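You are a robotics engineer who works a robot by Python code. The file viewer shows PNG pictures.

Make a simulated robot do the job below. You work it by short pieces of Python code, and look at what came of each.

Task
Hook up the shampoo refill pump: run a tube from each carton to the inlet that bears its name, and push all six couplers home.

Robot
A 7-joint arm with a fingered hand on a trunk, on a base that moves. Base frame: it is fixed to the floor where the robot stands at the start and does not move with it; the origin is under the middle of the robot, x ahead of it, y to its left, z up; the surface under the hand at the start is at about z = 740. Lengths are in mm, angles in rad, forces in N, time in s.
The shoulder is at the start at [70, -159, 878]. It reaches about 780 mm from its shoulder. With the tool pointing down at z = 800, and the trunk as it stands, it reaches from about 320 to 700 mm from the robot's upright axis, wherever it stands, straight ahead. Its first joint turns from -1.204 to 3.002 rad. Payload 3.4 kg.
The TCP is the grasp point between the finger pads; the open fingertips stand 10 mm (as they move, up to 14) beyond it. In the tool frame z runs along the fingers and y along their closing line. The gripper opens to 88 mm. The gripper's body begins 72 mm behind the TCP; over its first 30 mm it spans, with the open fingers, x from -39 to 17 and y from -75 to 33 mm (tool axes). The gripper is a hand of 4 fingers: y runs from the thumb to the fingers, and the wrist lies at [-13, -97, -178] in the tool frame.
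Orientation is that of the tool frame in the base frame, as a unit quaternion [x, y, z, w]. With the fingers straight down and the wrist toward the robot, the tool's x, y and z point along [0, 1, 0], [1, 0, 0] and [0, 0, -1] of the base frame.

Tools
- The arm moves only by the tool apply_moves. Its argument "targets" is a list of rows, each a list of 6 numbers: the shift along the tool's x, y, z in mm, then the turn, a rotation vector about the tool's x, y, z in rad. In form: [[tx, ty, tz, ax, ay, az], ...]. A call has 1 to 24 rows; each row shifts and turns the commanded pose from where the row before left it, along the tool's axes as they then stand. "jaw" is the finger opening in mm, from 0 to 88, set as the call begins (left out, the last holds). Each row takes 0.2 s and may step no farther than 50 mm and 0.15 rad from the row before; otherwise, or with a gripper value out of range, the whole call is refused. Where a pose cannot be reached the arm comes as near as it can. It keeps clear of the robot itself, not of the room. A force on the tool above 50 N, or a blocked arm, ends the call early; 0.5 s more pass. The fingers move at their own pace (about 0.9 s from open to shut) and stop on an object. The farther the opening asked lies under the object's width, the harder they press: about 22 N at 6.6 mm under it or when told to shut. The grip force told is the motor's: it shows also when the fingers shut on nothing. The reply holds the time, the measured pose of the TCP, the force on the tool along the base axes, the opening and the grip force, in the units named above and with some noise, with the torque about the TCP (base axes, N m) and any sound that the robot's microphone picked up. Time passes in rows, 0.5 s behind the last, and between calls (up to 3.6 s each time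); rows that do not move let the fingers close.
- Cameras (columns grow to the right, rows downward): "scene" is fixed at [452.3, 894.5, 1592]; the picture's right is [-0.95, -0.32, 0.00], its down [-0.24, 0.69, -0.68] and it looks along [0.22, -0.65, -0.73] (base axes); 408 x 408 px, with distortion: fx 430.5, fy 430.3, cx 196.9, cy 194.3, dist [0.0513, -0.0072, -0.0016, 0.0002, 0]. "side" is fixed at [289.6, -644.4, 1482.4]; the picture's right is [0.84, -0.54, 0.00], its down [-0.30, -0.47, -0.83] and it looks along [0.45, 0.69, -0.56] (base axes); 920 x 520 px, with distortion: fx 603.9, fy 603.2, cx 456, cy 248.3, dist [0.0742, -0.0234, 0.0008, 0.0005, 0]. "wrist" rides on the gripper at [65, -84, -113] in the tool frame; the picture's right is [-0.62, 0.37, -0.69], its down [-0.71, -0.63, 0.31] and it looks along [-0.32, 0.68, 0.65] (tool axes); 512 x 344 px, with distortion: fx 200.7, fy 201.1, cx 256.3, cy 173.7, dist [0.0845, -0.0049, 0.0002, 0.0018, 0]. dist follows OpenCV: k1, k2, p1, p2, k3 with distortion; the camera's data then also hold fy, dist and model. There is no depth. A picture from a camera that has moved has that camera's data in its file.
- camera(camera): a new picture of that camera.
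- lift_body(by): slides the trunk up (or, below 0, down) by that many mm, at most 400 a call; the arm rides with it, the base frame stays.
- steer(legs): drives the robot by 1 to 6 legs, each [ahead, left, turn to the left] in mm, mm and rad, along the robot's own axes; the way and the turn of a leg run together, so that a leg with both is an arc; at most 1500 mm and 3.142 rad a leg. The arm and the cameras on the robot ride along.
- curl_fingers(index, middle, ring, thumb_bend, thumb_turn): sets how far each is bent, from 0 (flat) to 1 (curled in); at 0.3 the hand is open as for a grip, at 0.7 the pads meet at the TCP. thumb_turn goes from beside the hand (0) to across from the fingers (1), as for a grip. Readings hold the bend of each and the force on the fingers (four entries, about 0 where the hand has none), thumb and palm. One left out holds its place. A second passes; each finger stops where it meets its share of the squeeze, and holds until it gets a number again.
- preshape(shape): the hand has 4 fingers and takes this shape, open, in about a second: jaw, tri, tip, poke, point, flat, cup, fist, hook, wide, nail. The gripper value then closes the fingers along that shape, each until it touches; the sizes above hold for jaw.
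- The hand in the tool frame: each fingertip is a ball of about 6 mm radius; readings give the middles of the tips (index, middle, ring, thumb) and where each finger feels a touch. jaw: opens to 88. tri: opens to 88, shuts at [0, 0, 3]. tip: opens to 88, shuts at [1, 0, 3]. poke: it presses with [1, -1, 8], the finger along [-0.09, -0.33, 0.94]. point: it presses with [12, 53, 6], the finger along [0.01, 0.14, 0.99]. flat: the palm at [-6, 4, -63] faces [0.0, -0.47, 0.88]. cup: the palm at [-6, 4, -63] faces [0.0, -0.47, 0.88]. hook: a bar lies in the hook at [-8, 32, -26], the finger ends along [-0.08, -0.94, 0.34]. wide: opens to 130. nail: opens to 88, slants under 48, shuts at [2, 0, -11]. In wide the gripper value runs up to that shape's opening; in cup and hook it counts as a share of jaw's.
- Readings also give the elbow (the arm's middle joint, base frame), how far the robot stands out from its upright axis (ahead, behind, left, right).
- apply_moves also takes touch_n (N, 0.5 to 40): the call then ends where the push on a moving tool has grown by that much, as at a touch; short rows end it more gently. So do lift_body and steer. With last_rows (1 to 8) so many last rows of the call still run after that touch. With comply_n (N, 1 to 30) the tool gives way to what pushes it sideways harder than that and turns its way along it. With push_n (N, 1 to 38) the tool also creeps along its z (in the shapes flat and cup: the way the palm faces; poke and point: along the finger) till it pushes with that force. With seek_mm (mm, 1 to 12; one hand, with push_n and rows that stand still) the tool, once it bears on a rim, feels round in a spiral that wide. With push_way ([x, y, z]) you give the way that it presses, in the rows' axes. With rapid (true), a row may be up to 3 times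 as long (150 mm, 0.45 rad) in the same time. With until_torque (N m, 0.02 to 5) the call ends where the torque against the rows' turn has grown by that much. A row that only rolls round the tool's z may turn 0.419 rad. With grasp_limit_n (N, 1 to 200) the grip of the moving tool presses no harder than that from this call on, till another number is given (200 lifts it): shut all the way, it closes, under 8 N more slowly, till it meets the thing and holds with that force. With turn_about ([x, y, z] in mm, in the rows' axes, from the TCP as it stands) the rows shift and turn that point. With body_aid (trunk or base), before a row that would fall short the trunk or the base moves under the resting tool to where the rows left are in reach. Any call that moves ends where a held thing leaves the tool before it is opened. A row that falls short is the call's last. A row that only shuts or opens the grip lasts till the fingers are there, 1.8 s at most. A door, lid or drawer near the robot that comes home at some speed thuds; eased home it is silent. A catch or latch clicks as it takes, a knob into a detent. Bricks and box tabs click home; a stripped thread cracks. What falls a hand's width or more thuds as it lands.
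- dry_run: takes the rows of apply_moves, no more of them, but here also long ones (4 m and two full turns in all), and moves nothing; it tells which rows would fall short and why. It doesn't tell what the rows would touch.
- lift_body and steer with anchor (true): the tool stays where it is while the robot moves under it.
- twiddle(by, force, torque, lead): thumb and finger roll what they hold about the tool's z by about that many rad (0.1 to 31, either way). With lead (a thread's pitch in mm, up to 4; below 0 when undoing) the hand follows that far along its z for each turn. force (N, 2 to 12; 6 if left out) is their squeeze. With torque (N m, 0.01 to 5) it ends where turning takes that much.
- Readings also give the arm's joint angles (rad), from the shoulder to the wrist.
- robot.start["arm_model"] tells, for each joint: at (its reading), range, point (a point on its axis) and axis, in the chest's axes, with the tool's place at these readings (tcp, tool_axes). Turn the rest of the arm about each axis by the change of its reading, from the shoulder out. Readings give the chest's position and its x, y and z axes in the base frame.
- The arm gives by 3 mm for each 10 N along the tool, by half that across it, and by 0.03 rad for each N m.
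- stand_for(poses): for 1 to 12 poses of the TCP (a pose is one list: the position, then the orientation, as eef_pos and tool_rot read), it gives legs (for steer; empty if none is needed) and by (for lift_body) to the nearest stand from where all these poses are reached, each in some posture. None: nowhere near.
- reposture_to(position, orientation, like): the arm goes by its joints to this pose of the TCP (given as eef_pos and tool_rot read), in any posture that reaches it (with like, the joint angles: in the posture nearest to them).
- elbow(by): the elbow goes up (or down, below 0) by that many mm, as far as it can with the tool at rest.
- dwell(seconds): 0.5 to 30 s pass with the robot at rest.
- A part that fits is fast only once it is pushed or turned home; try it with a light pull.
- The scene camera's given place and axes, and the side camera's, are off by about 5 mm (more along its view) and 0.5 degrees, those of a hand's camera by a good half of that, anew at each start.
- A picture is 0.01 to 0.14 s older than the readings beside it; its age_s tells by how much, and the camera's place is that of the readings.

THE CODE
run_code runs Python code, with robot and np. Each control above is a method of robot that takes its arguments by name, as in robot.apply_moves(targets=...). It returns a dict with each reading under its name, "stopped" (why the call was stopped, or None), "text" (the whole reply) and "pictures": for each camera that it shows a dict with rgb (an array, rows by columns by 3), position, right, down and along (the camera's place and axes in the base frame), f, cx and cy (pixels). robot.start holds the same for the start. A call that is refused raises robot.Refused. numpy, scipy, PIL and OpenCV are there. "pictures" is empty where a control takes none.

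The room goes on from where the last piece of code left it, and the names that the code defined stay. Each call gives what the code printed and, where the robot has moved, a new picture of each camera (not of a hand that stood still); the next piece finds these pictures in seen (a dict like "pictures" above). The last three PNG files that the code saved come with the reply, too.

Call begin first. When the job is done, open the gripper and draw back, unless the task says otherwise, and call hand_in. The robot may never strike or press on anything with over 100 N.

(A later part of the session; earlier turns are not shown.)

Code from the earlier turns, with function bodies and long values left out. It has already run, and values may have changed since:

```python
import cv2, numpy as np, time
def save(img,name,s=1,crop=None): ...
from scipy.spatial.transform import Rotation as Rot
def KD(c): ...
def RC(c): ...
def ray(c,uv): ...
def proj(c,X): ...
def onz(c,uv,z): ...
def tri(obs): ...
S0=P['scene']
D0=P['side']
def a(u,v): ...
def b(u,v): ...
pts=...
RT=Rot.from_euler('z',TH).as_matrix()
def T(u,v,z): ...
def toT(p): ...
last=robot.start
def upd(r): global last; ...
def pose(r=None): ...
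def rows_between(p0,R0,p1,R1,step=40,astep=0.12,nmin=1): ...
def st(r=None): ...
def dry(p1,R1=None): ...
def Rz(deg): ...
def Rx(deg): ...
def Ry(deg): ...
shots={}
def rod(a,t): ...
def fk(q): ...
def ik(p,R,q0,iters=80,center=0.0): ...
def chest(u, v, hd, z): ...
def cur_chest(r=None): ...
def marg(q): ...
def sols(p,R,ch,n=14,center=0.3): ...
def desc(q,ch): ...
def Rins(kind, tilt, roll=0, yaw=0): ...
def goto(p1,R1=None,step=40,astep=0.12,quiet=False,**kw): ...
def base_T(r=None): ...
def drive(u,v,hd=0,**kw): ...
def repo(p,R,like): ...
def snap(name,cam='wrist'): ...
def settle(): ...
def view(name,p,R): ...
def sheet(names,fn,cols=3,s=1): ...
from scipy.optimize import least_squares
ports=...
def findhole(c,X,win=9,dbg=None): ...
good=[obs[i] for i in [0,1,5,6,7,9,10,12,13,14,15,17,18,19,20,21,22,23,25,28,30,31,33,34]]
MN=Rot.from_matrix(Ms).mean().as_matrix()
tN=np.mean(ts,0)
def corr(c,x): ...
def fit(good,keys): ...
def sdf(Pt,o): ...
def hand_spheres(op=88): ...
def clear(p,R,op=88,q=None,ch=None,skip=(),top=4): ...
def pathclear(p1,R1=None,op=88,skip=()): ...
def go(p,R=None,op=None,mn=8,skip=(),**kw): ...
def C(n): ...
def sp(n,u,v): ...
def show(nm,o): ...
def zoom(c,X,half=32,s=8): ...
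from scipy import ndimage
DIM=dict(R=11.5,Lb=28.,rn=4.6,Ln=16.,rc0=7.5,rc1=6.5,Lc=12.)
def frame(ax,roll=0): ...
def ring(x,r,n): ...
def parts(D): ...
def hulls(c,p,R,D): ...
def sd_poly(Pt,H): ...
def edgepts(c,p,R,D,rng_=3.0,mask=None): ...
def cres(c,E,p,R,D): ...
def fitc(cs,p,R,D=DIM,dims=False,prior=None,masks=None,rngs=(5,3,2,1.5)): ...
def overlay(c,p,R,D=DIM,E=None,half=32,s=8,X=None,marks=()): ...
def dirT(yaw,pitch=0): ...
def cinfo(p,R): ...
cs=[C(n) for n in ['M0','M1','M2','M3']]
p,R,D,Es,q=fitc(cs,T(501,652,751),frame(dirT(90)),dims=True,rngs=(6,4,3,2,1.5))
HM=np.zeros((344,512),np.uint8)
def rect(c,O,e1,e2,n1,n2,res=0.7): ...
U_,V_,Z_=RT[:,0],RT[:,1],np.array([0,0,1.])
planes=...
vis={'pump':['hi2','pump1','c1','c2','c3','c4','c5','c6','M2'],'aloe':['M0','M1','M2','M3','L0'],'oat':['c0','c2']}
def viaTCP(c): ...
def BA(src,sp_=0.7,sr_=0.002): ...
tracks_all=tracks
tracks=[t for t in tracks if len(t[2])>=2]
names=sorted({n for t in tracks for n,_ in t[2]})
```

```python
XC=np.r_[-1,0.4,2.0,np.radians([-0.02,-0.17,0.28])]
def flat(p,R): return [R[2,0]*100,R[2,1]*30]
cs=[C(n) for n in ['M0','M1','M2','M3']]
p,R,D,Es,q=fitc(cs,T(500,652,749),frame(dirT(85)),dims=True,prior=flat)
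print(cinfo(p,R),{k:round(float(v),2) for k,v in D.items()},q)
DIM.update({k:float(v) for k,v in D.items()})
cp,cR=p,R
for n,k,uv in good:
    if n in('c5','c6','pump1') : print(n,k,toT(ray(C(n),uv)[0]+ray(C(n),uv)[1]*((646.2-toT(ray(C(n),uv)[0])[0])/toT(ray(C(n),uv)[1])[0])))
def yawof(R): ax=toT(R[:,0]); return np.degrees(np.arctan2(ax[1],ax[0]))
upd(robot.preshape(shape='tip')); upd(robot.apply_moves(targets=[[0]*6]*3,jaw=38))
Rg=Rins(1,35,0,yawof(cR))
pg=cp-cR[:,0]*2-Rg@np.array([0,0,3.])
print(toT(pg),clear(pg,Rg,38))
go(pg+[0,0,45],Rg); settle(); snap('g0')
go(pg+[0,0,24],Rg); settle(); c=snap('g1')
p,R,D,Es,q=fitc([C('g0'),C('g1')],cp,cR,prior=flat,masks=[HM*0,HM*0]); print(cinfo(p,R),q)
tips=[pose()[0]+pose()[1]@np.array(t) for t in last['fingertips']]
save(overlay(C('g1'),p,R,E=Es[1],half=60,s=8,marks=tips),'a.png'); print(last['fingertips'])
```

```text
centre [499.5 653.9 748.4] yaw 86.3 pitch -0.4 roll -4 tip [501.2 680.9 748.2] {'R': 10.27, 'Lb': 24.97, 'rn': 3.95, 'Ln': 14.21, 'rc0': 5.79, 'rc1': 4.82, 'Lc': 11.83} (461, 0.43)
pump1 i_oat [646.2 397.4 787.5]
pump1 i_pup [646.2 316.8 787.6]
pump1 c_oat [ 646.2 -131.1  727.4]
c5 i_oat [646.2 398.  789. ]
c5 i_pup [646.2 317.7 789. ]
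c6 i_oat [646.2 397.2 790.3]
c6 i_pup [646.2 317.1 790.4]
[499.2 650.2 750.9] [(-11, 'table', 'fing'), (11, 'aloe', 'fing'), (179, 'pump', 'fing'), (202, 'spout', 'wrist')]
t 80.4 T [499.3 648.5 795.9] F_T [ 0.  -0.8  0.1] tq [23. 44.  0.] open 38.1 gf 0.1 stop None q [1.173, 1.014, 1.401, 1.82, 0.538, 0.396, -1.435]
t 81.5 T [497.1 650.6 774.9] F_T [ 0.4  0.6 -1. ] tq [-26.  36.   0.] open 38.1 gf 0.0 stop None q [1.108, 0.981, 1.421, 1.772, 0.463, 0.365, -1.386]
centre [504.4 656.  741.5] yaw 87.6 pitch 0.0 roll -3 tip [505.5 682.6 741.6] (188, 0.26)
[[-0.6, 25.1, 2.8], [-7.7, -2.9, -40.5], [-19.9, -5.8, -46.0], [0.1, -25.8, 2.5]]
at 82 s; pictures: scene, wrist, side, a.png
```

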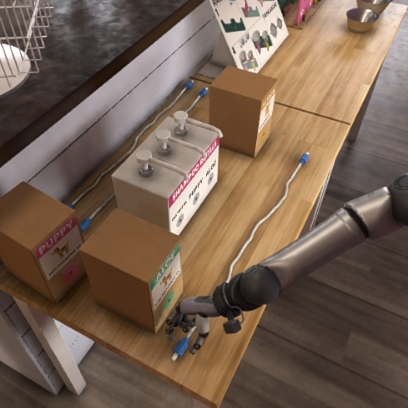

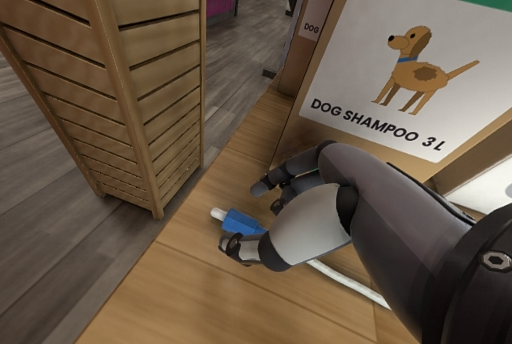

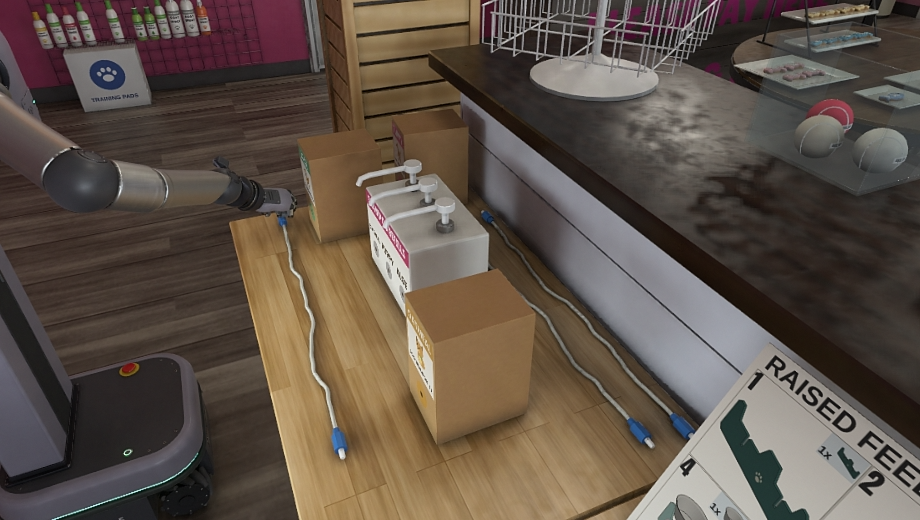

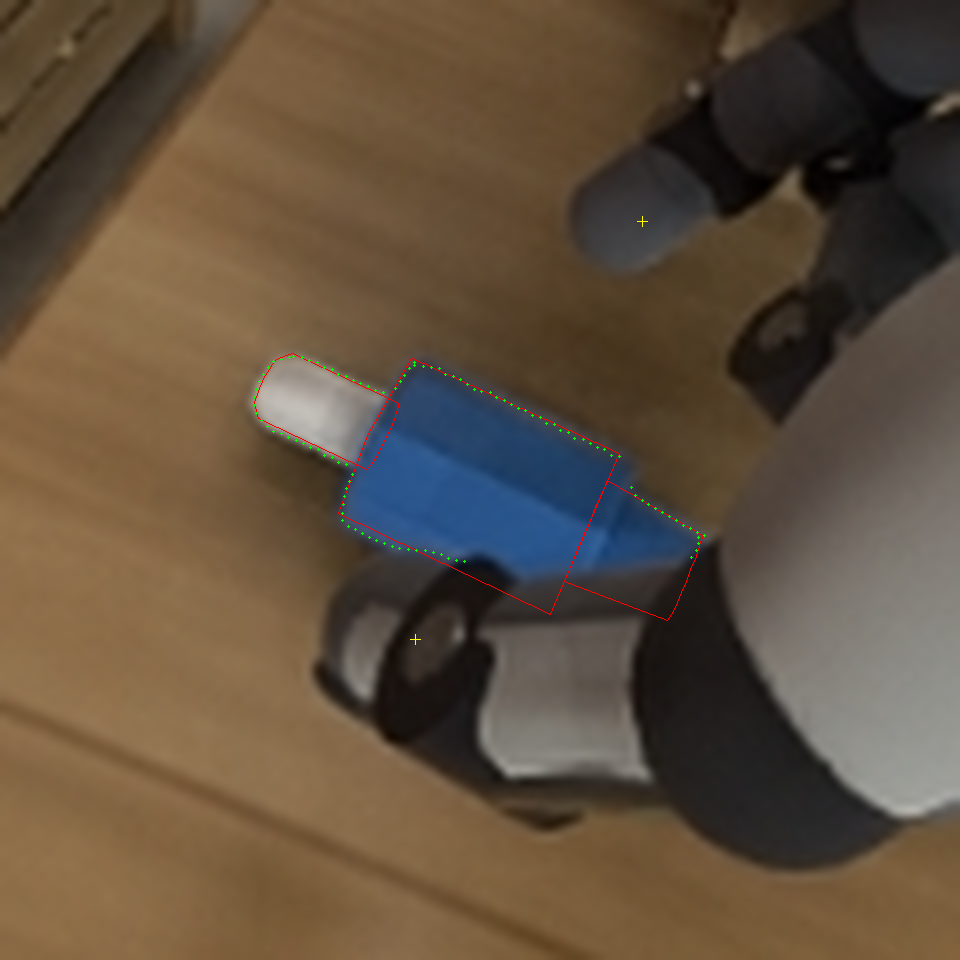

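```python
DIM.update(R=10.3,Lb=26.,rn=4.0,Ln=14.,rc0=6.,rc1=4.8,Lc=11.5)
ZT=740.
def flatz(p,R): return [R[2,0]*100,R[2,1]*30,(p[2]-ZT-8.9)*10]
for n in ['M0','M1','M2','M3','g0','g1']:
    p,R,D,Es,q=fitc([C(n)],cp,cR,prior=flatz); print(n,cinfo(p,R),q)
cp,cR=p,R
def fine(p1,R1=None,n=2,tol=0.4,**kw):
    for i in range(n):
        p0,R0=pose()
        if R1 is None: R1=R0
        if i and np.linalg.norm(p1-p0)<tol: break
        rows=rows_between(p0,R0,p1,R1,15,0.08)+[[0]*6]
        r=upd(robot.apply_moves(targets=rows,**kw))
        if r['stopped']: print('STOP',r['stopped']); break
    return last
def rel(d,step=3,extra=0,**kw):
    R=pose()[1];d=np.array(d,float);n=min(24-extra,max(1,int(np.ceil(np.linalg.norm(d)/step))))
    return upd(robot.apply_moves(targets=[[float(x) for x in R.T@d/n]+[0,0,0]]*n+[[0]*6]*extra,**kw))
Rg=Rins(1,35,0,yawof(cR)); pg=cp-cR[:,0]*2-Rg@np.array([0,0,3.])
fine(pg+[0,0,12],Rg); st()
r=rel([0,0,-20],step=1.5,touch_n=2); st(); print(r['text'])
print([toT(pose()[0]+pose()[1]@np.array(t)) for t in last['fingertips']])
```

```text
M0 centre [499.5 653.9 748.9] yaw 86.6 pitch 0.0 roll -4 tip [501.1 680.8 748.9] (109, 0.13)
M1 centre [498.5 653.9 748.9] yaw 86.5 pitch -0.1 roll -5 tip [500.1 680.8 748.9] (143, 0.09)
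M2 centre [499.9 653.7 748.9] yaw 86.9 pitch -0.1 roll -5 tip [501.4 680.7 748.8] (126, 0.12)
M3 centre [498.7 652.9 748.9] yaw 85.9 pitch -0.2 roll -1 tip [500.7 679.8 748.8] (82, 0.17)
g0 centre [500.9 654.2 748.9] yaw 87.2 pitch -0.0 roll 0 tip [502.2 681.2 748.9] (82, 0.1)
g1 centre [499.8 654.1 748.9] yaw 86.7 pitch -0.1 roll -2 tip [501.3 681.1 748.9] (106, 0.13)
t 83.2 T [499.5 650.9 764.3] F_T [-0.5 -0.1  0.5] tq [-11.   8. -60.] open 38.1 gf 0.1 stop None q [1.087, 0.962, 1.421, 1.733, 0.438, 0.34, -1.382]
t 86.2 T [501.7 649.8 749.7] F_T [0.1 0.2 1. ] tq [-30.  -5. -30.] open 38.4 gf 0.1 stop stopped in row 13: the force on the tool changed by as much as was asked; the commanded pose now lies on the row's line, as far along as the tool got q [1.054, 0.939, 1.429, 1.691, 0.4, 0.319, -1.361]
time_s: 86.2
eef_pos: [600.1, 560.2, 749.7]
tool_rot: [0.745, 0.596, 0.234, -0.187]
ft_force: [0.1, 0.2, 1.0]
torque: [-0.03, 0.0, -0.03]
opening: 38.4
grasp_force: 0.1
shape: tip
bend: [0.53, 0.93, 0.95, 0.52, 1.0]
finger forces: [0.0, 0.1, 0.1, 0.0, 0.4, 0.1]
fingertips: [[-0.6, 25.1, 2.8], [-7.7, -2.9, -40.5], [-19.9, -5.8, -46.0], [0.1, -25.0, 2.5]]
touch: [-, -, -, [-3.8, -27.4, 9.2]]
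joint angles: [1.054, 0.939, 1.429, 1.691, 0.4, 0.319, -1.361]
elbow: [273.6, 332.3, 1041.6]
joints allow a turn about the tool's z of: [2.793, -1.92]
trunk travel left (down, up): [-759.0, 81.0]
robot x, y, heading: [101.0, 730.4, -0.164]
stands out: [559.0, 243.0, 266.0, 437.0]
chest position: [105.9, 727.9, 1135.0]
chest axes: [[0.9866, -0.1629, -0.0005], [0.1629, 0.9866, 0.0013], [0.0003, -0.0014, 1.0]]
stopped in row 13: the force on the tool changed by as much as was asked; the commanded pose now lies on the row's line, as far along as the tool got
[array([526.8, 649.4, 747.1]), array([497. , 620.6, 778.5]), array([493.4, 607.6, 776.1]), array([476.8, 652.8, 747.7])]
at 86 s; pictures: scene, wrist, side
```

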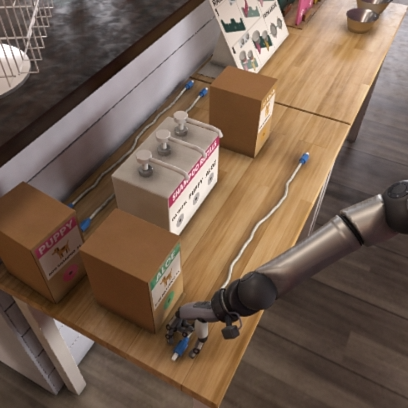

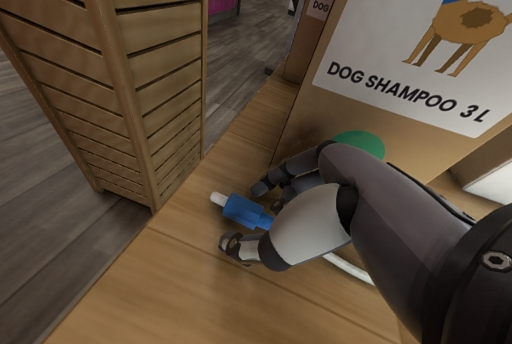

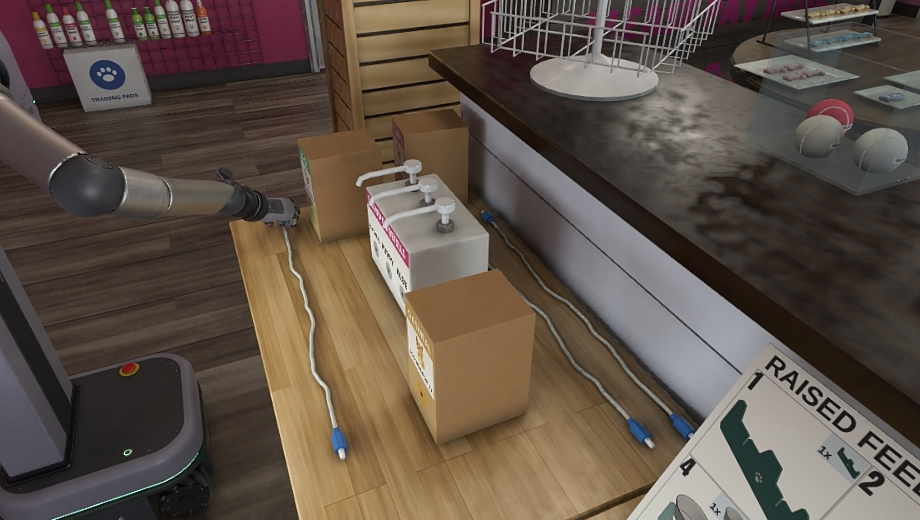

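```python
fine(T(499.6,650.5,751.3),Rg,n=3); st()
r=upd(robot.apply_moves(targets=[[0]*6]*3,jaw=26))
r=upd(robot.apply_moves(targets=[[0]*6]*5,jaw=0)); print(r['text']); snap('g2')
rel([0,0,40],step=8,extra=1); st(); snap('g3'); print(last['fingertips'],last.get('touch'),last['finger forces'])
def toolpt(x,c=None):
    p,R=(c['tp'],c['tR']) if c else pose(); return p+R@np.array(x,float)
save(np.hstack([zoom(C(n),toolpt([0,0,3],shots[n]),50,8)[0] for n in ('g2','g3')]),'a.png')
```

```text
t 88.0 T [499.8 650.1 752.4] F_T [-0.3  0.1 -1.1] tq [ -7. -21. -40.] open 39.0 gf 0.1 stop None q [1.058, 0.946, 1.426, 1.696, 0.401, 0.316, -1.36]
time_s: 91.4
eef_pos: [598.3, 560.8, 752.5]
tool_rot: [0.744, 0.597, 0.235, -0.187]
ft_force: [0.2, 0.5, -0.5]
mean force: [0.04, -0.16, -0.03]
torque: [0.01, 0.03, 0.01]
opening: 11.0
grasp_force: 21.8
shape: tip
bend: [0.65, 0.99, 1.0, 0.63, 1.0]
finger forces: [20.1, 0.0, 0.0, 0.0, 20.0, 0.1]
fingertips: [[1.0, 10.5, 3.5], [-6.8, -2.5, -47.2], [-20.4, -6.1, -53.5], [-1.2, -12.4, 1.7]]
touch: [[0.4, 8.5, 2.9], -, -, [0.3, -9.4, 1.8]]
joint angles: [1.058, 0.946, 1.426, 1.698, 0.401, 0.316, -1.36]
elbow: [273.4, 330.4, 1041.6]
joints allow a turn about the tool's z of: [2.793, -1.92]
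trunk travel left (down, up): [-759.0, 81.0]
robot x, y, heading: [101.0, 730.4, -0.164]
stands out: [548.0, 243.0, 266.0, 439.0]
chest position: [105.9, 727.8, 1135.0]
chest axes: [[0.9866, -0.1629, -0.0006], [0.1629, 0.9866, 0.0014], [0.0003, -0.0014, 1.0]]
t 92.9 T [500.2 649.9 793. ] F_T [-0.7  0.3 -0.7] tq [ 15. -28.  20.] open 11.0 gf 22.2 stop None q [1.206, 1.004, 1.351, 1.808, 0.518, 0.367, -1.398]
[[1.0, 10.5, 3.5], [-6.4, -1.9, -48.8], [-20.6, -3.8, -54.8], [-0.2, -13.4, 2.1]] [[1.4, 7.7, 3.6], None, None, [0.5, -9.1, 2.7]] [21.3, 0.1, 0.0, 0.1, 21.3, 0.1]
at 93 s; pictures: scene, wrist, side, a.png
```

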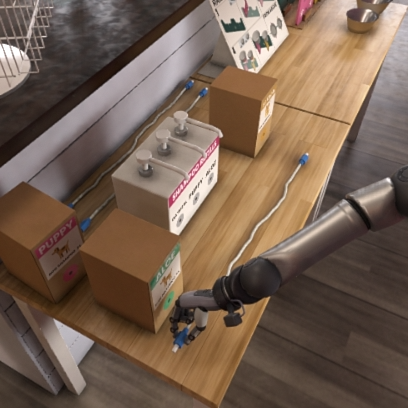

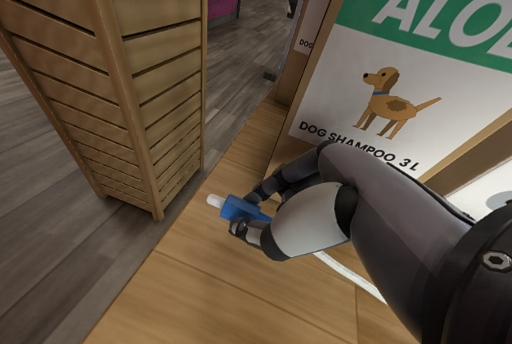

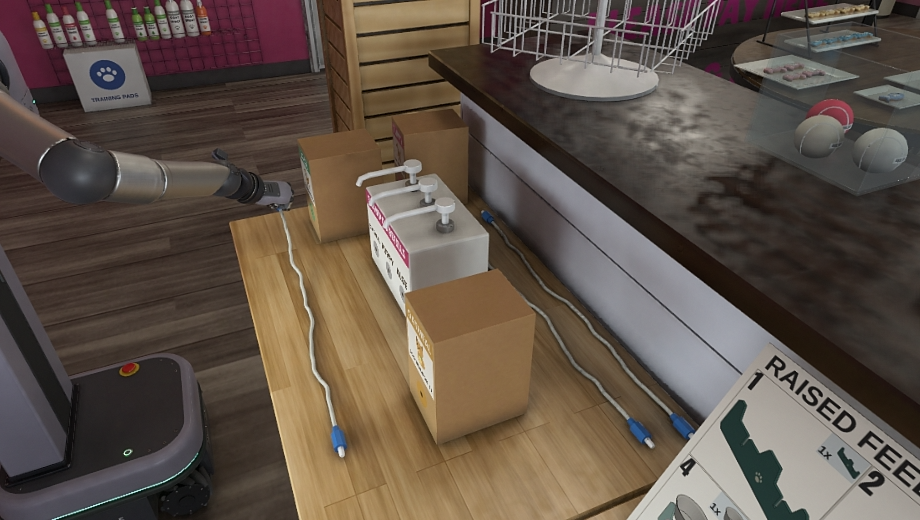

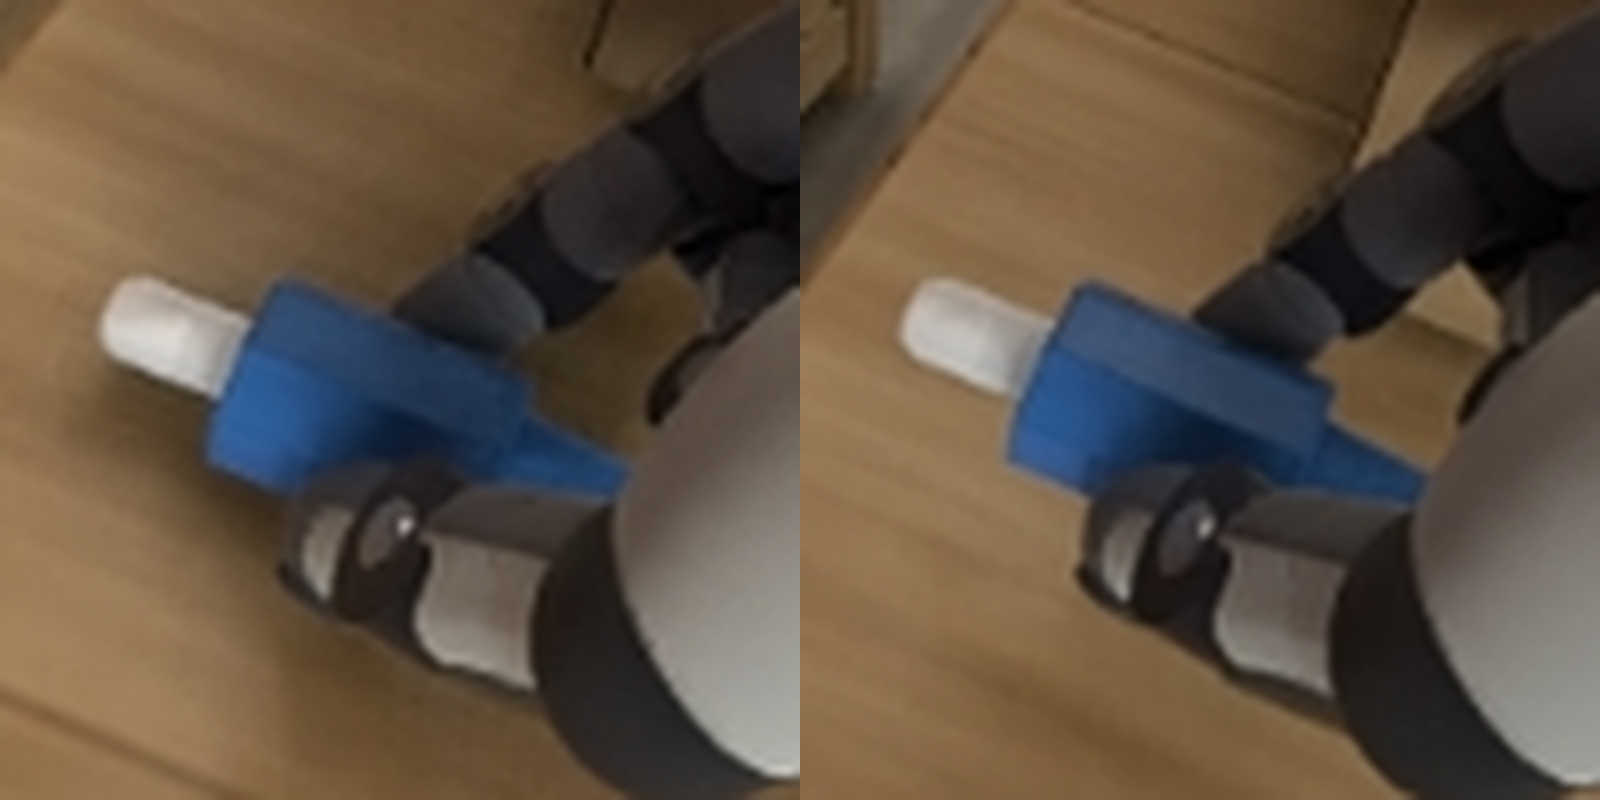

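```python
def handmask(c):
    # pixels of the thumb/palm in front of the coupler (tip shape, shut on a coupler)
    m=np.zeros((344,512),np.uint8)
    cv2.fillPoly(m,[np.array([[227,235],[228,224],[233,219],[244,217],[251,221],[268,222],[275,210],[300,195],[330,190],[360,260],[270,275]],np.int32)],1)
    return m
def inhand(n,g0=None,tilt=35,ymid=None,rngs=(5,3,2,1.5)):
    c=C(n);tp,tR=c['tp'],c['tR']
    if ymid is None:
        f=last['fingertips'];ymid=(f[0][1]+f[3][1])/2+0.5
    if g0 is None:
        ax=np.array([np.cos(np.radians(tilt)),0,np.sin(np.radians(tilt))]);R0=np.array([ax,[0,-1,0],np.cross(ax,[0,-1,0])]).T@Rx(30)
        g0=(np.array([0,ymid,3.])+ax*3,R0)
    def pr(p,R):
        pl=tR.T@(p-tp);Rl=tR.T@R
        return [(pl[1]-ymid)*2,Rl[1,0]*60]
    p,R,D,Es,q=fitc([c],tp+tR@g0[0],tR@g0[1],prior=pr,masks=[handmask(c)],rngs=rngs)
    g=(tR.T@(p-tp),tR.T@R)
    print(n,'in hand: centre',g[0],'tilt %.1f side %.1f'%(np.degrees(np.arctan2(g[1][2,0],g[1][0,0])),np.degrees(np.arcsin(g[1][1,0]))),q,'|',cinfo(p,R))
    return g,p,R,Es[0]
G,p,R,E=inhand('g2'); i1=overlay(C('g2'),p,R,E=E,half=40)
G,p,R,E=inhand('g3',G); i2=overlay(C('g3'),p,R,E=E,half=40)
save(np.hstack([i1,i2]),'a.png')
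go(T(480,600,830),Rins(1,35,0,70),step=20)
go(T(500,480,830),Rins(1,35,0,30),step=20,astep=0.08)
go(T(560,400,800),Rins(1,35,0,0),step=20,astep=0.08)
print(clear(*pose(),op=20,q=last['joint angles']))
```

```text
g2 in hand: centre [ 0.5 -1.4  6.3] tilt 35.4 side -3.6 (100, 0.11) | centre [498.7 654.2 747.6] yaw 90.4 pitch -0.4 roll -6 tip [498.5 681.2 747.4]
g3 in hand: centre [ 0.7 -1.5  6.3] tilt 33.7 side -3.7 (104, 0.1) | centre [498.9 654.1 788.2] yaw 90.4 pitch 1.2 roll -7 tip [498.7 681.1 788.8]
t 94.4 T [479.8 600.9 829.8] F_T [-0.3  0.1  0.2] tq [28. 15.  0.] open 11.0 gf 21.6 stop None q [1.134, 1.208, 1.482, 2.063, 0.34, 0.641, -1.107]
t 97.0 T [501.1 479.3 828.5] F_T [0.8 0.4 0. ] tq [31. -5. 40.] open 11.0 gf 21.8 stop None q [1.068, 1.248, 1.566, 2.035, 0.265, 1.112, -0.634]
t 99.2 T [559.4 399.6 802.3] F_T [0.2 0.2 0.1] tq [ -7. -21.   0.] open 11.0 gf 22.3 stop None q [1.063, 0.993, 1.634, 1.581, 0.382, 1.323, -0.452]
[(22, 'aloe', 'cam'), (40, 'table', 'fing'), (73, 'pump', 'fing'), (79, 'spout', 'cam')]
at 99 s; pictures: scene, wrist, side, a.png
```

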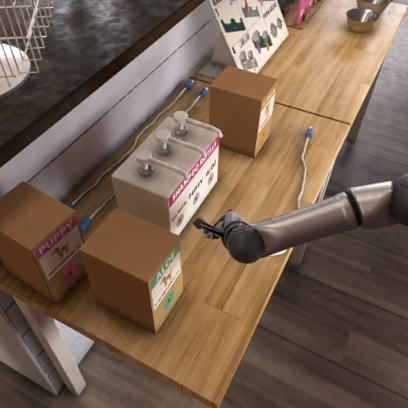

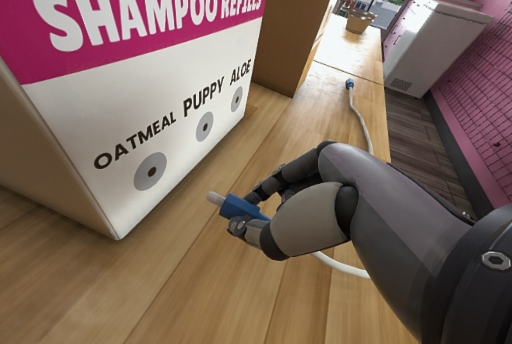

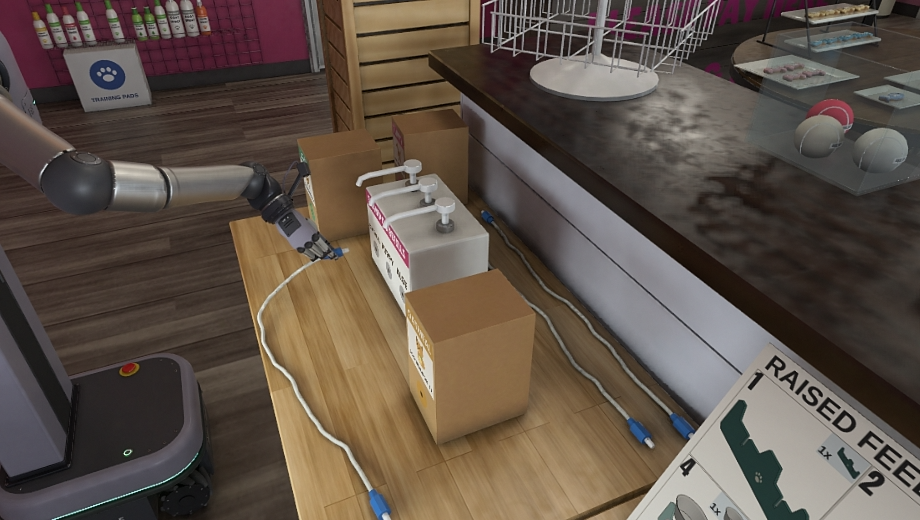

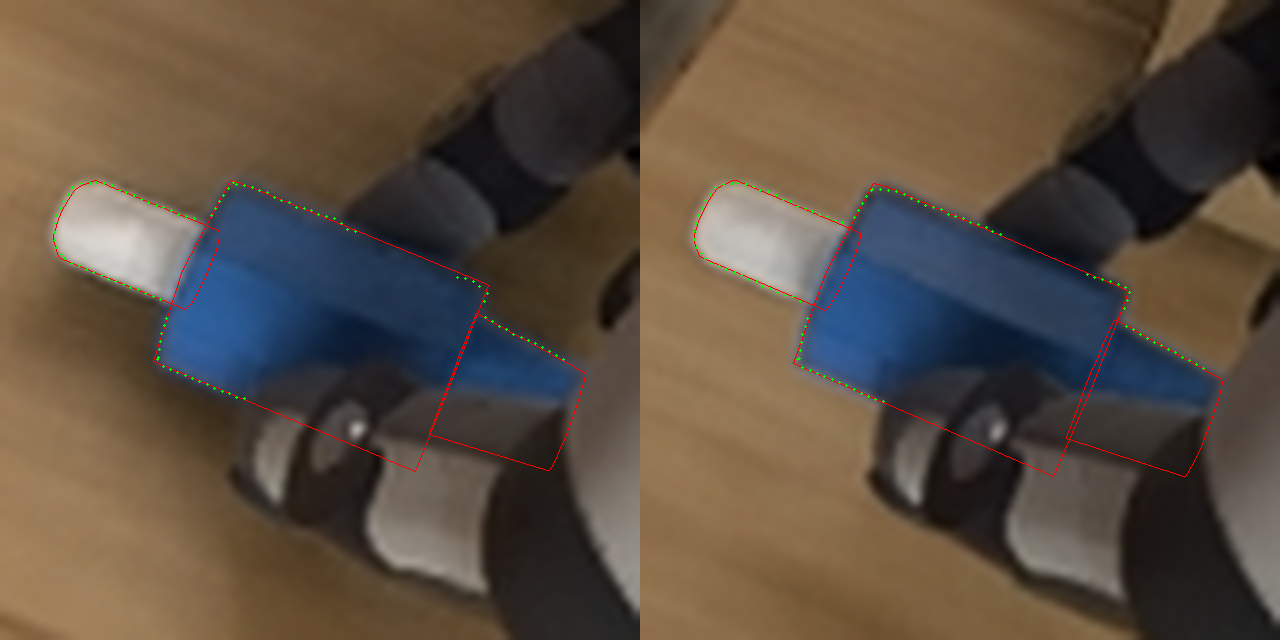

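```python
ports.update(i_oat=T(646.2,397.3,789.5),i_pup=T(646.2,317.2,789.5),i_aloe=T(646.2,237.2,789.5),c_oat=T(591,2.5,789.5),c_aloe=T(560,590,789.5),c_pup=T(780,634,789.5))
pyaw=dict(i_oat=0,i_pup=0,i_aloe=0,c_oat=0,c_aloe=0,c_pup=-5)
def holeon(n,k,win=5):
    c=C(n);uv=findhole(c,ports[k],win);o,d=ray(c,uv);N=dirT(pyaw[k]);return o+d*((ports[k]-o)@N)/(d@N)
LT=DIM['Lb']/2+DIM['Ln']
def align(G,H,k,back,tR=None):
    # tool pose that puts the nose tip `back` mm before H, along the port axis
    tR=pose()[1] if tR is None else tR;N=dirT(pyaw[k]);ax=tR@G[1][:,0]
    v=np.cross(ax,N);R1=Rot.from_rotvec(v/(np.linalg.norm(v)+1e-9)*np.arcsin(np.linalg.norm(v))).as_matrix()@tR
    return H-N*back-R1@(G[0]+G[1][:,0]*LT),R1
settle();snap('i0');G,p,R,E=inhand('i0',G)
for k in ('i_oat','i_pup','i_aloe'): print(k,toT(holeon('i0',k)))
H=holeon('i0','i_oat');p1,R1=align(G,H,'i_oat',10);print(toT(p1),clear(p1,R1,20),clear(*align(G,H,'i_oat',-14),20))
fine(p1,R1);st();snap('i1');snap('i1s','side')
G,p,R,E=inhand('i1',G);H=holeon('i1','i_oat');print(toT(H))
save(np.hstack([overlay(C('i1'),p,R,E=E,half=50,X=p+R[:,0]*15,marks=[H]),zoom(shots['i1s'],p+R[:,0]*15+[0,0,8],25,16)[0]]),'a.png')
```

```text
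i0 in hand: centre [ 0.4 -0.8  5.8] tilt 32.3 side -0.5 (96, 0.12) | centre [563.2 400.5 797.9] yaw 1.0 pitch 2.6 roll -6 tip [590.2 401.  799.1]
i_oat [646.2 397.  787.1]
i_pup [646.2 315.6 787.5]
i_aloe [646.2 234.3 787.9]
[605.8 396.2 791.8] [(16, 'aloe', 'wrist'), (27, 'pump', 'fing'), (31, 'table', 'fing'), (50, 'spout', 'cam')] [(-3, 'aloe', 'wrist'), (3, 'pump', 'fing'), (31, 'table', 'fing'), (36, 'spout', 'palm')]
t 102.0 T [606.3 394.8 792.7] F_T [-0.3 -0.7  0. ] tq [ 15. -28.  20.] open 11.0 gf 21.9 stop None q [1.084, 0.819, 1.677, 1.274, 0.438, 1.257, -0.588]
i1 in hand: centre [ 0.1 -0.5  2.3] tilt 33.5 side 0.0 (96, 0.17) | centre [607.6 395.2 790.8] yaw -0.8 pitch -1.1 roll -4 tip [634.6 394.9 790.3]
[646.2 396.3 784.3]
at 102 s; pictures: scene, wrist, side, a.png
```

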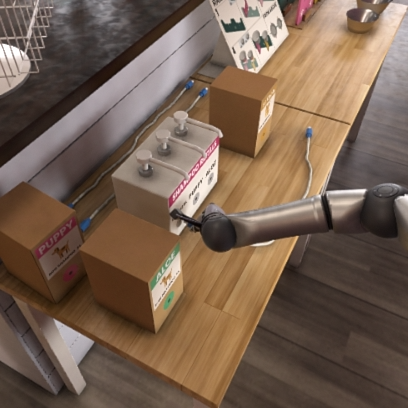

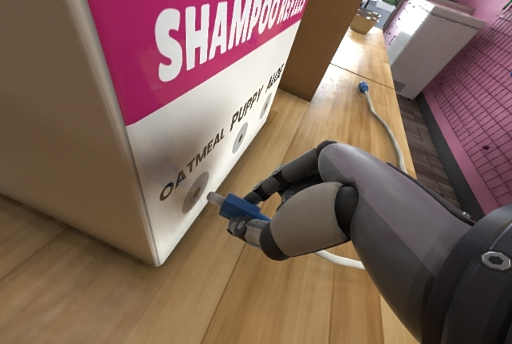

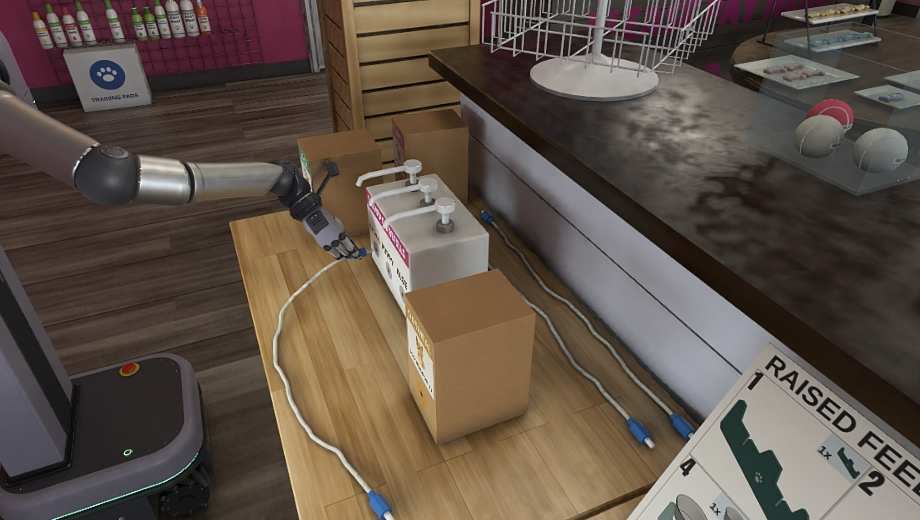

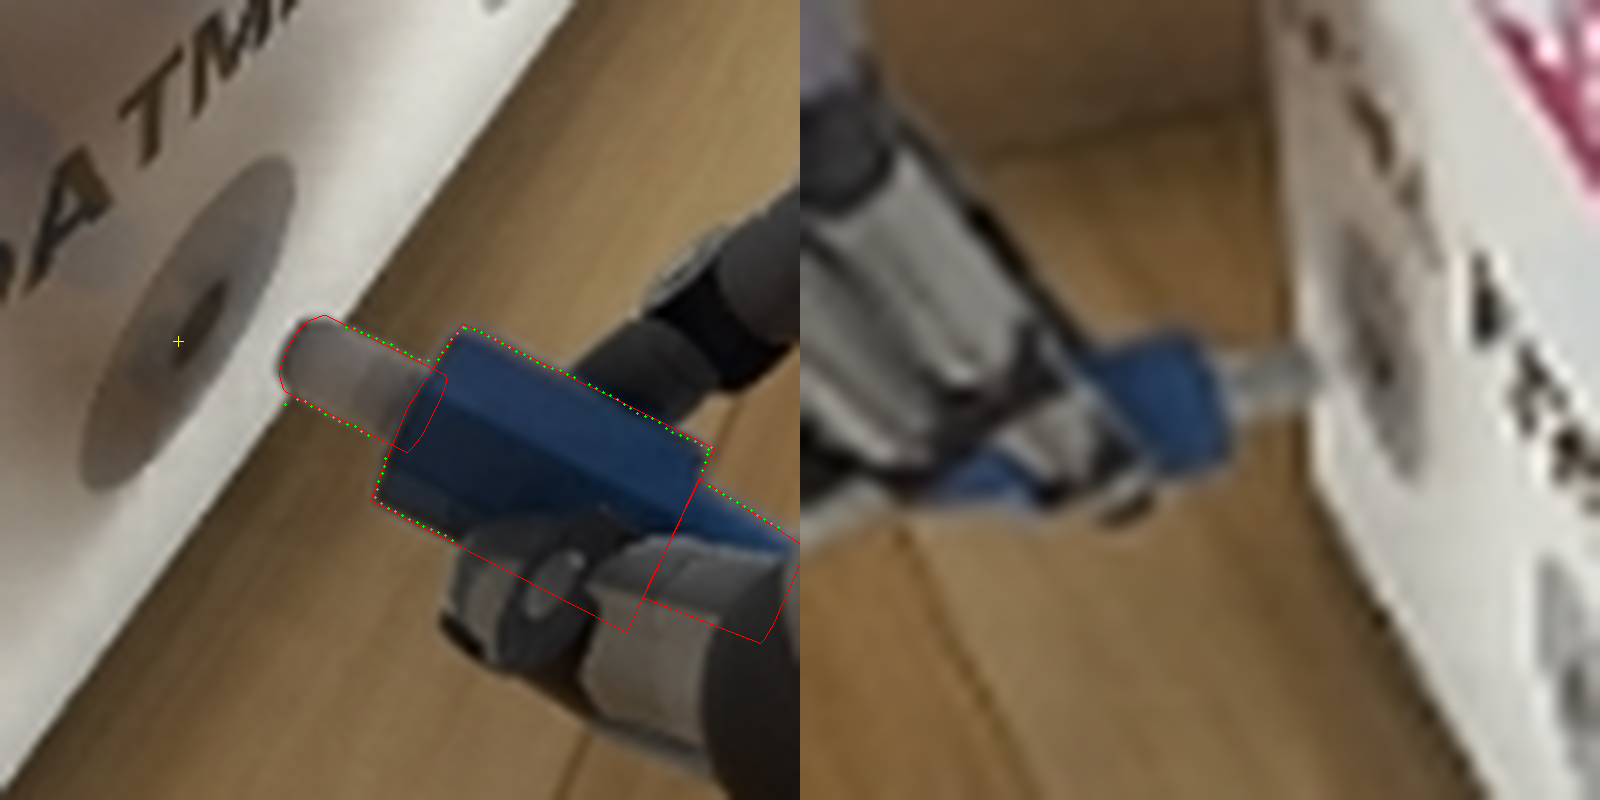

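```python
# calibrate the side camera on the known ports and box corners
def calib(c0,cor):
    def res(x):
        return np.r_[np.concatenate([proj(corr(c0,x),X)[0]-uv for X,uv in cor]),x[:3]/7*.5,x[3:]/.009*.5]
    s=least_squares(res,np.zeros(6),x_scale=[1,1,1,.002,.002,.002],loss='soft_l1');print(s.x[:3],np.degrees(s.x[3:]).round(2),s.fun[:-6]);return s.x
corD=[(ports[k],findhole(D0,T(*toT(ports[k]))+[0,0,10],3)) for k in ()]
def darkc(c,uv,r=2):
    g=c['rgb'].astype(float).max(2);x,y=int(round(uv[0])),int(round(uv[1]));s=g[y-r:y+r+1,x-r:x+r+1];w=np.clip(np.median(s)-s,0,None)**2;yy,xx=np.mgrid[-r:r+1,-r:r+1]
    return np.array([x+(w*xx).sum()/w.sum(),y+(w*yy).sum()/w.sum()])
km={'i_oat':'in oat','i_pup':'in puppy','i_aloe':'in aloe','c_oat':'oat port','c_aloe':'aloe port'}
corD=[(ports[k],darkc(D0,b(*pts[v][1]))) for k,v in km.items() if k!='c_aloe']+[(T(499.5,653.9,749),np.array(b(187,389)))]
corS=[(ports[k],darkc(S0,a(*pts[v][0]))) for k,v in km.items()]+[(ports['c_pup'],darkc(S0,a(211,819))),(T(499.5,653.9,749),np.array(a(540,1046)))]
XD=calib(D0,corD);XS=calib(S0,corS)
def CD(n): return corr(shots[n],XD)
def CS(n): return corr(shots[n],XS)
G,p,R,E=inhand('i0',G)
p1,R1=align(G,ports['i_oat'],'i_oat',8,RT@Rx(8)@RT.T@pose()[1]);print(clear(*align(G,ports['i_oat'],'i_oat',-14,R1),20))
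fine(p1,R1);st();snap('i2');snap('i2s','side')
def held(G,c=None):
    p,R=(c['tp'],c['tR']) if c else pose(); return p+R@G[0],R@G[1]
p,R=held(G);print(cinfo(p,R))
save(np.hstack([overlay(C('i2'),p,R,half=40,s=10,X=p+R[:,0]*15,marks=[ports['i_oat']]),overlay(CD('i2s'),p,R,half=20,s=20,X=p+R[:,0]*15,marks=[ports['i_oat']])]),'a.png')
```

```text
[-1.8 -0.2 -2.4] [ 0.4 -0.2 -0.1] [ 0.2 -0.4  0.4  0.1  0.5  0.1 -0.6 -0.1 -0.6  0.3]
[1.8 2.  5.4] [0.4 0.  0.1] [-0.5  0.1 -0.4  0.  -0.4  0.   0.5  0.1  0.4 -0.4  0.2 -0.1  0.   0.3]
i0 in hand: centre [ 0.4 -0.8  5.8] tilt 31.8 side -0.9 (95, 0.11) | centre [563.3 400.5 797.9] yaw 1.4 pitch 3.1 roll -6 tip [590.2 401.2 799.3]
[(3, 'pump', 'fing'), (14, 'aloe', 'wrist'), (27, 'spout', 'cam'), (31, 'table', 'fing')]
t 103.4 T [607.9 396.4 794. ] F_T [ 0.6 -0.2 -0.6] tq [11. -8. 40.] open 11.0 gf 22.4 stop None q [1.087, 0.852, 1.721, 1.262, 0.574, 1.173, -0.642]
centre [611.4 397.8 789.5] yaw 0.2 pitch 0.3 roll 2 tip [638.4 397.9 789.6]
at 103 s; pictures: scene, wrist, side, a.png
```

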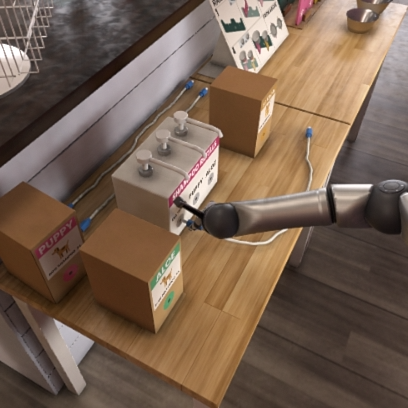

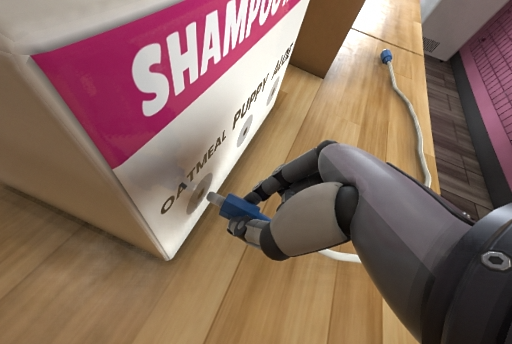

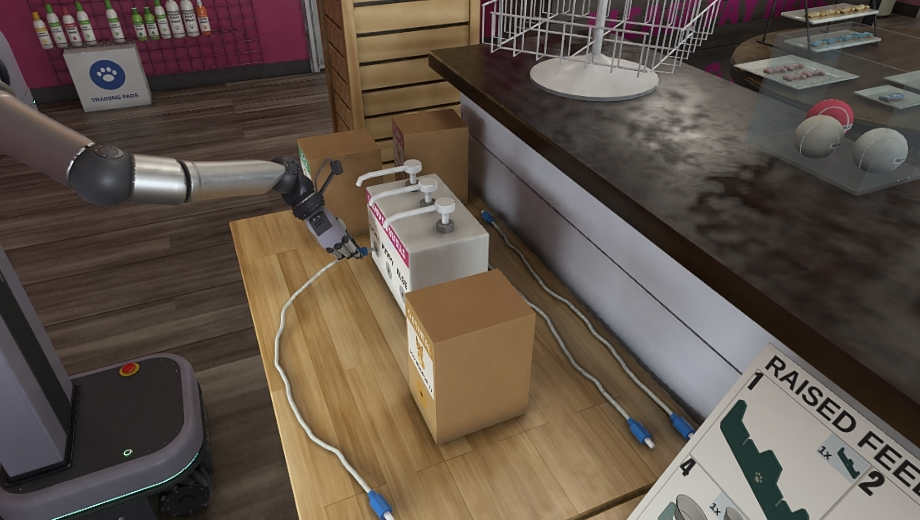

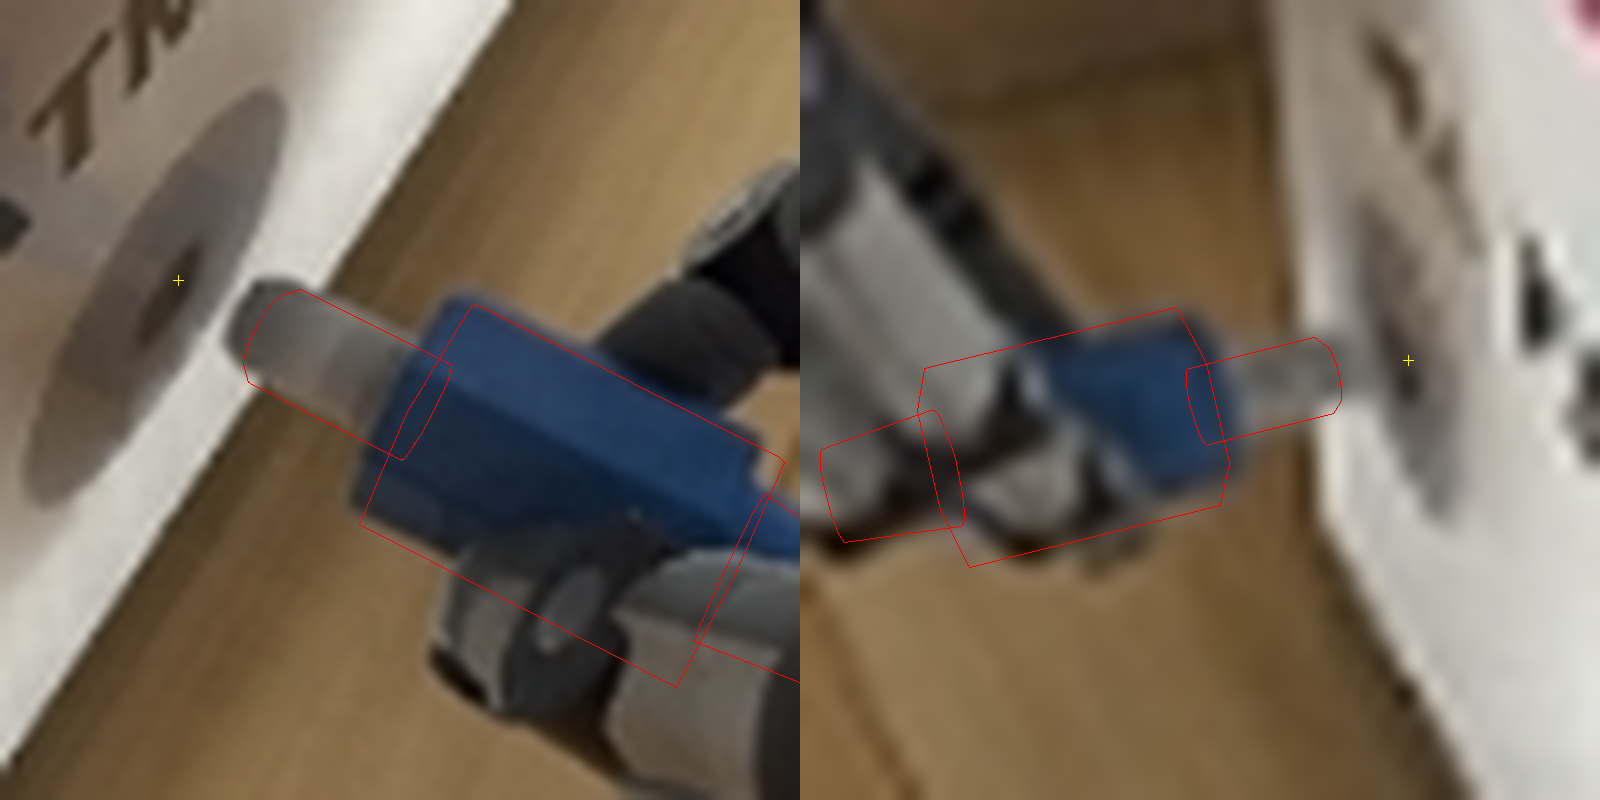

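```python
def camtool(c):
    tR=RC(c).T@MN; return c['position']-tR@tN,tR
def snap(name,cam='wrist'):
    c=robot.camera(camera=cam)['pictures'][cam]
    w=c if cam=='wrist' else robot.camera(camera='wrist')['pictures']['wrist']
    c['tp'],c['tR']=camtool(w); c['rp'],c['rR']=pose(); shots[name]=c; return c
def both(n,X,G=None,marks=(),fn='a.png'):
    snap(n);snap(n+'s','side');snap(n+'c','scene')
    if G is None: ims=[zoom(C(n),X,40,8)[0],zoom(CD(n+'s'),X,20,16)[0],zoom(CS(n+'c'),X,20,16)[0]]
    else:
        p,R=held(G,shots[n]); ims=[overlay(c,p,R,half=h,s=s,X=X,marks=marks) for c,h,s in ((C(n),40,8),(CD(n+'s'),20,16),(CS(n+'c'),20,16))]
    save(np.hstack(ims),fn)
def extra(r=None):
    r=r or last
    known=('time_s','eef_pos','tool_rot','ft_force','torque','opening','grasp_force','shape','bend','joint angles','elbow','joints allow','trunk travel','robot x','stands out','chest')
    print('   |',' ; '.join(l for l in r['text'].split('\n') if not l.startswith(known)))
rel(T(0,0.5,-1.7),step=1,extra=1);st()
r=rel(T(12,0,0),step=1,touch_n=4);st();extra()
both('i3',ports['i_oat']-U_*12)
```

```text
t 104.1 T [606.3 395.6 792.3] F_T [ 0.3 -0.1 -1.3] tq [ -8. -11.  20.] open 11.0 gf 22.3 stop None q [1.086, 0.853, 1.719, 1.264, 0.571, 1.171, -0.637]
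t 106.9 T [618.6 396.2 792.3] F_T [-2.9  0.   0.3] tq [-26. -25.  10.] open 10.9 gf 21.7 stop None q [1.1, 0.81, 1.716, 1.187, 0.583, 1.147, -0.665]
   | finger forces: [20.5, 0.0, 0.0, 0.0, 20.9, 0.0] ; fingertips: [[1.0, 10.5, 3.5], [-6.4, -1.9, -48.8], [-20.6, -3.8, -54.8], [0.0, -13.0, 2.2]] ; touch: [[1.6, 7.7, 2.7], -, -, [-0.5, -9.2, 1.4]]
at 107 s; pictures: scene, wrist, side, a.png
```

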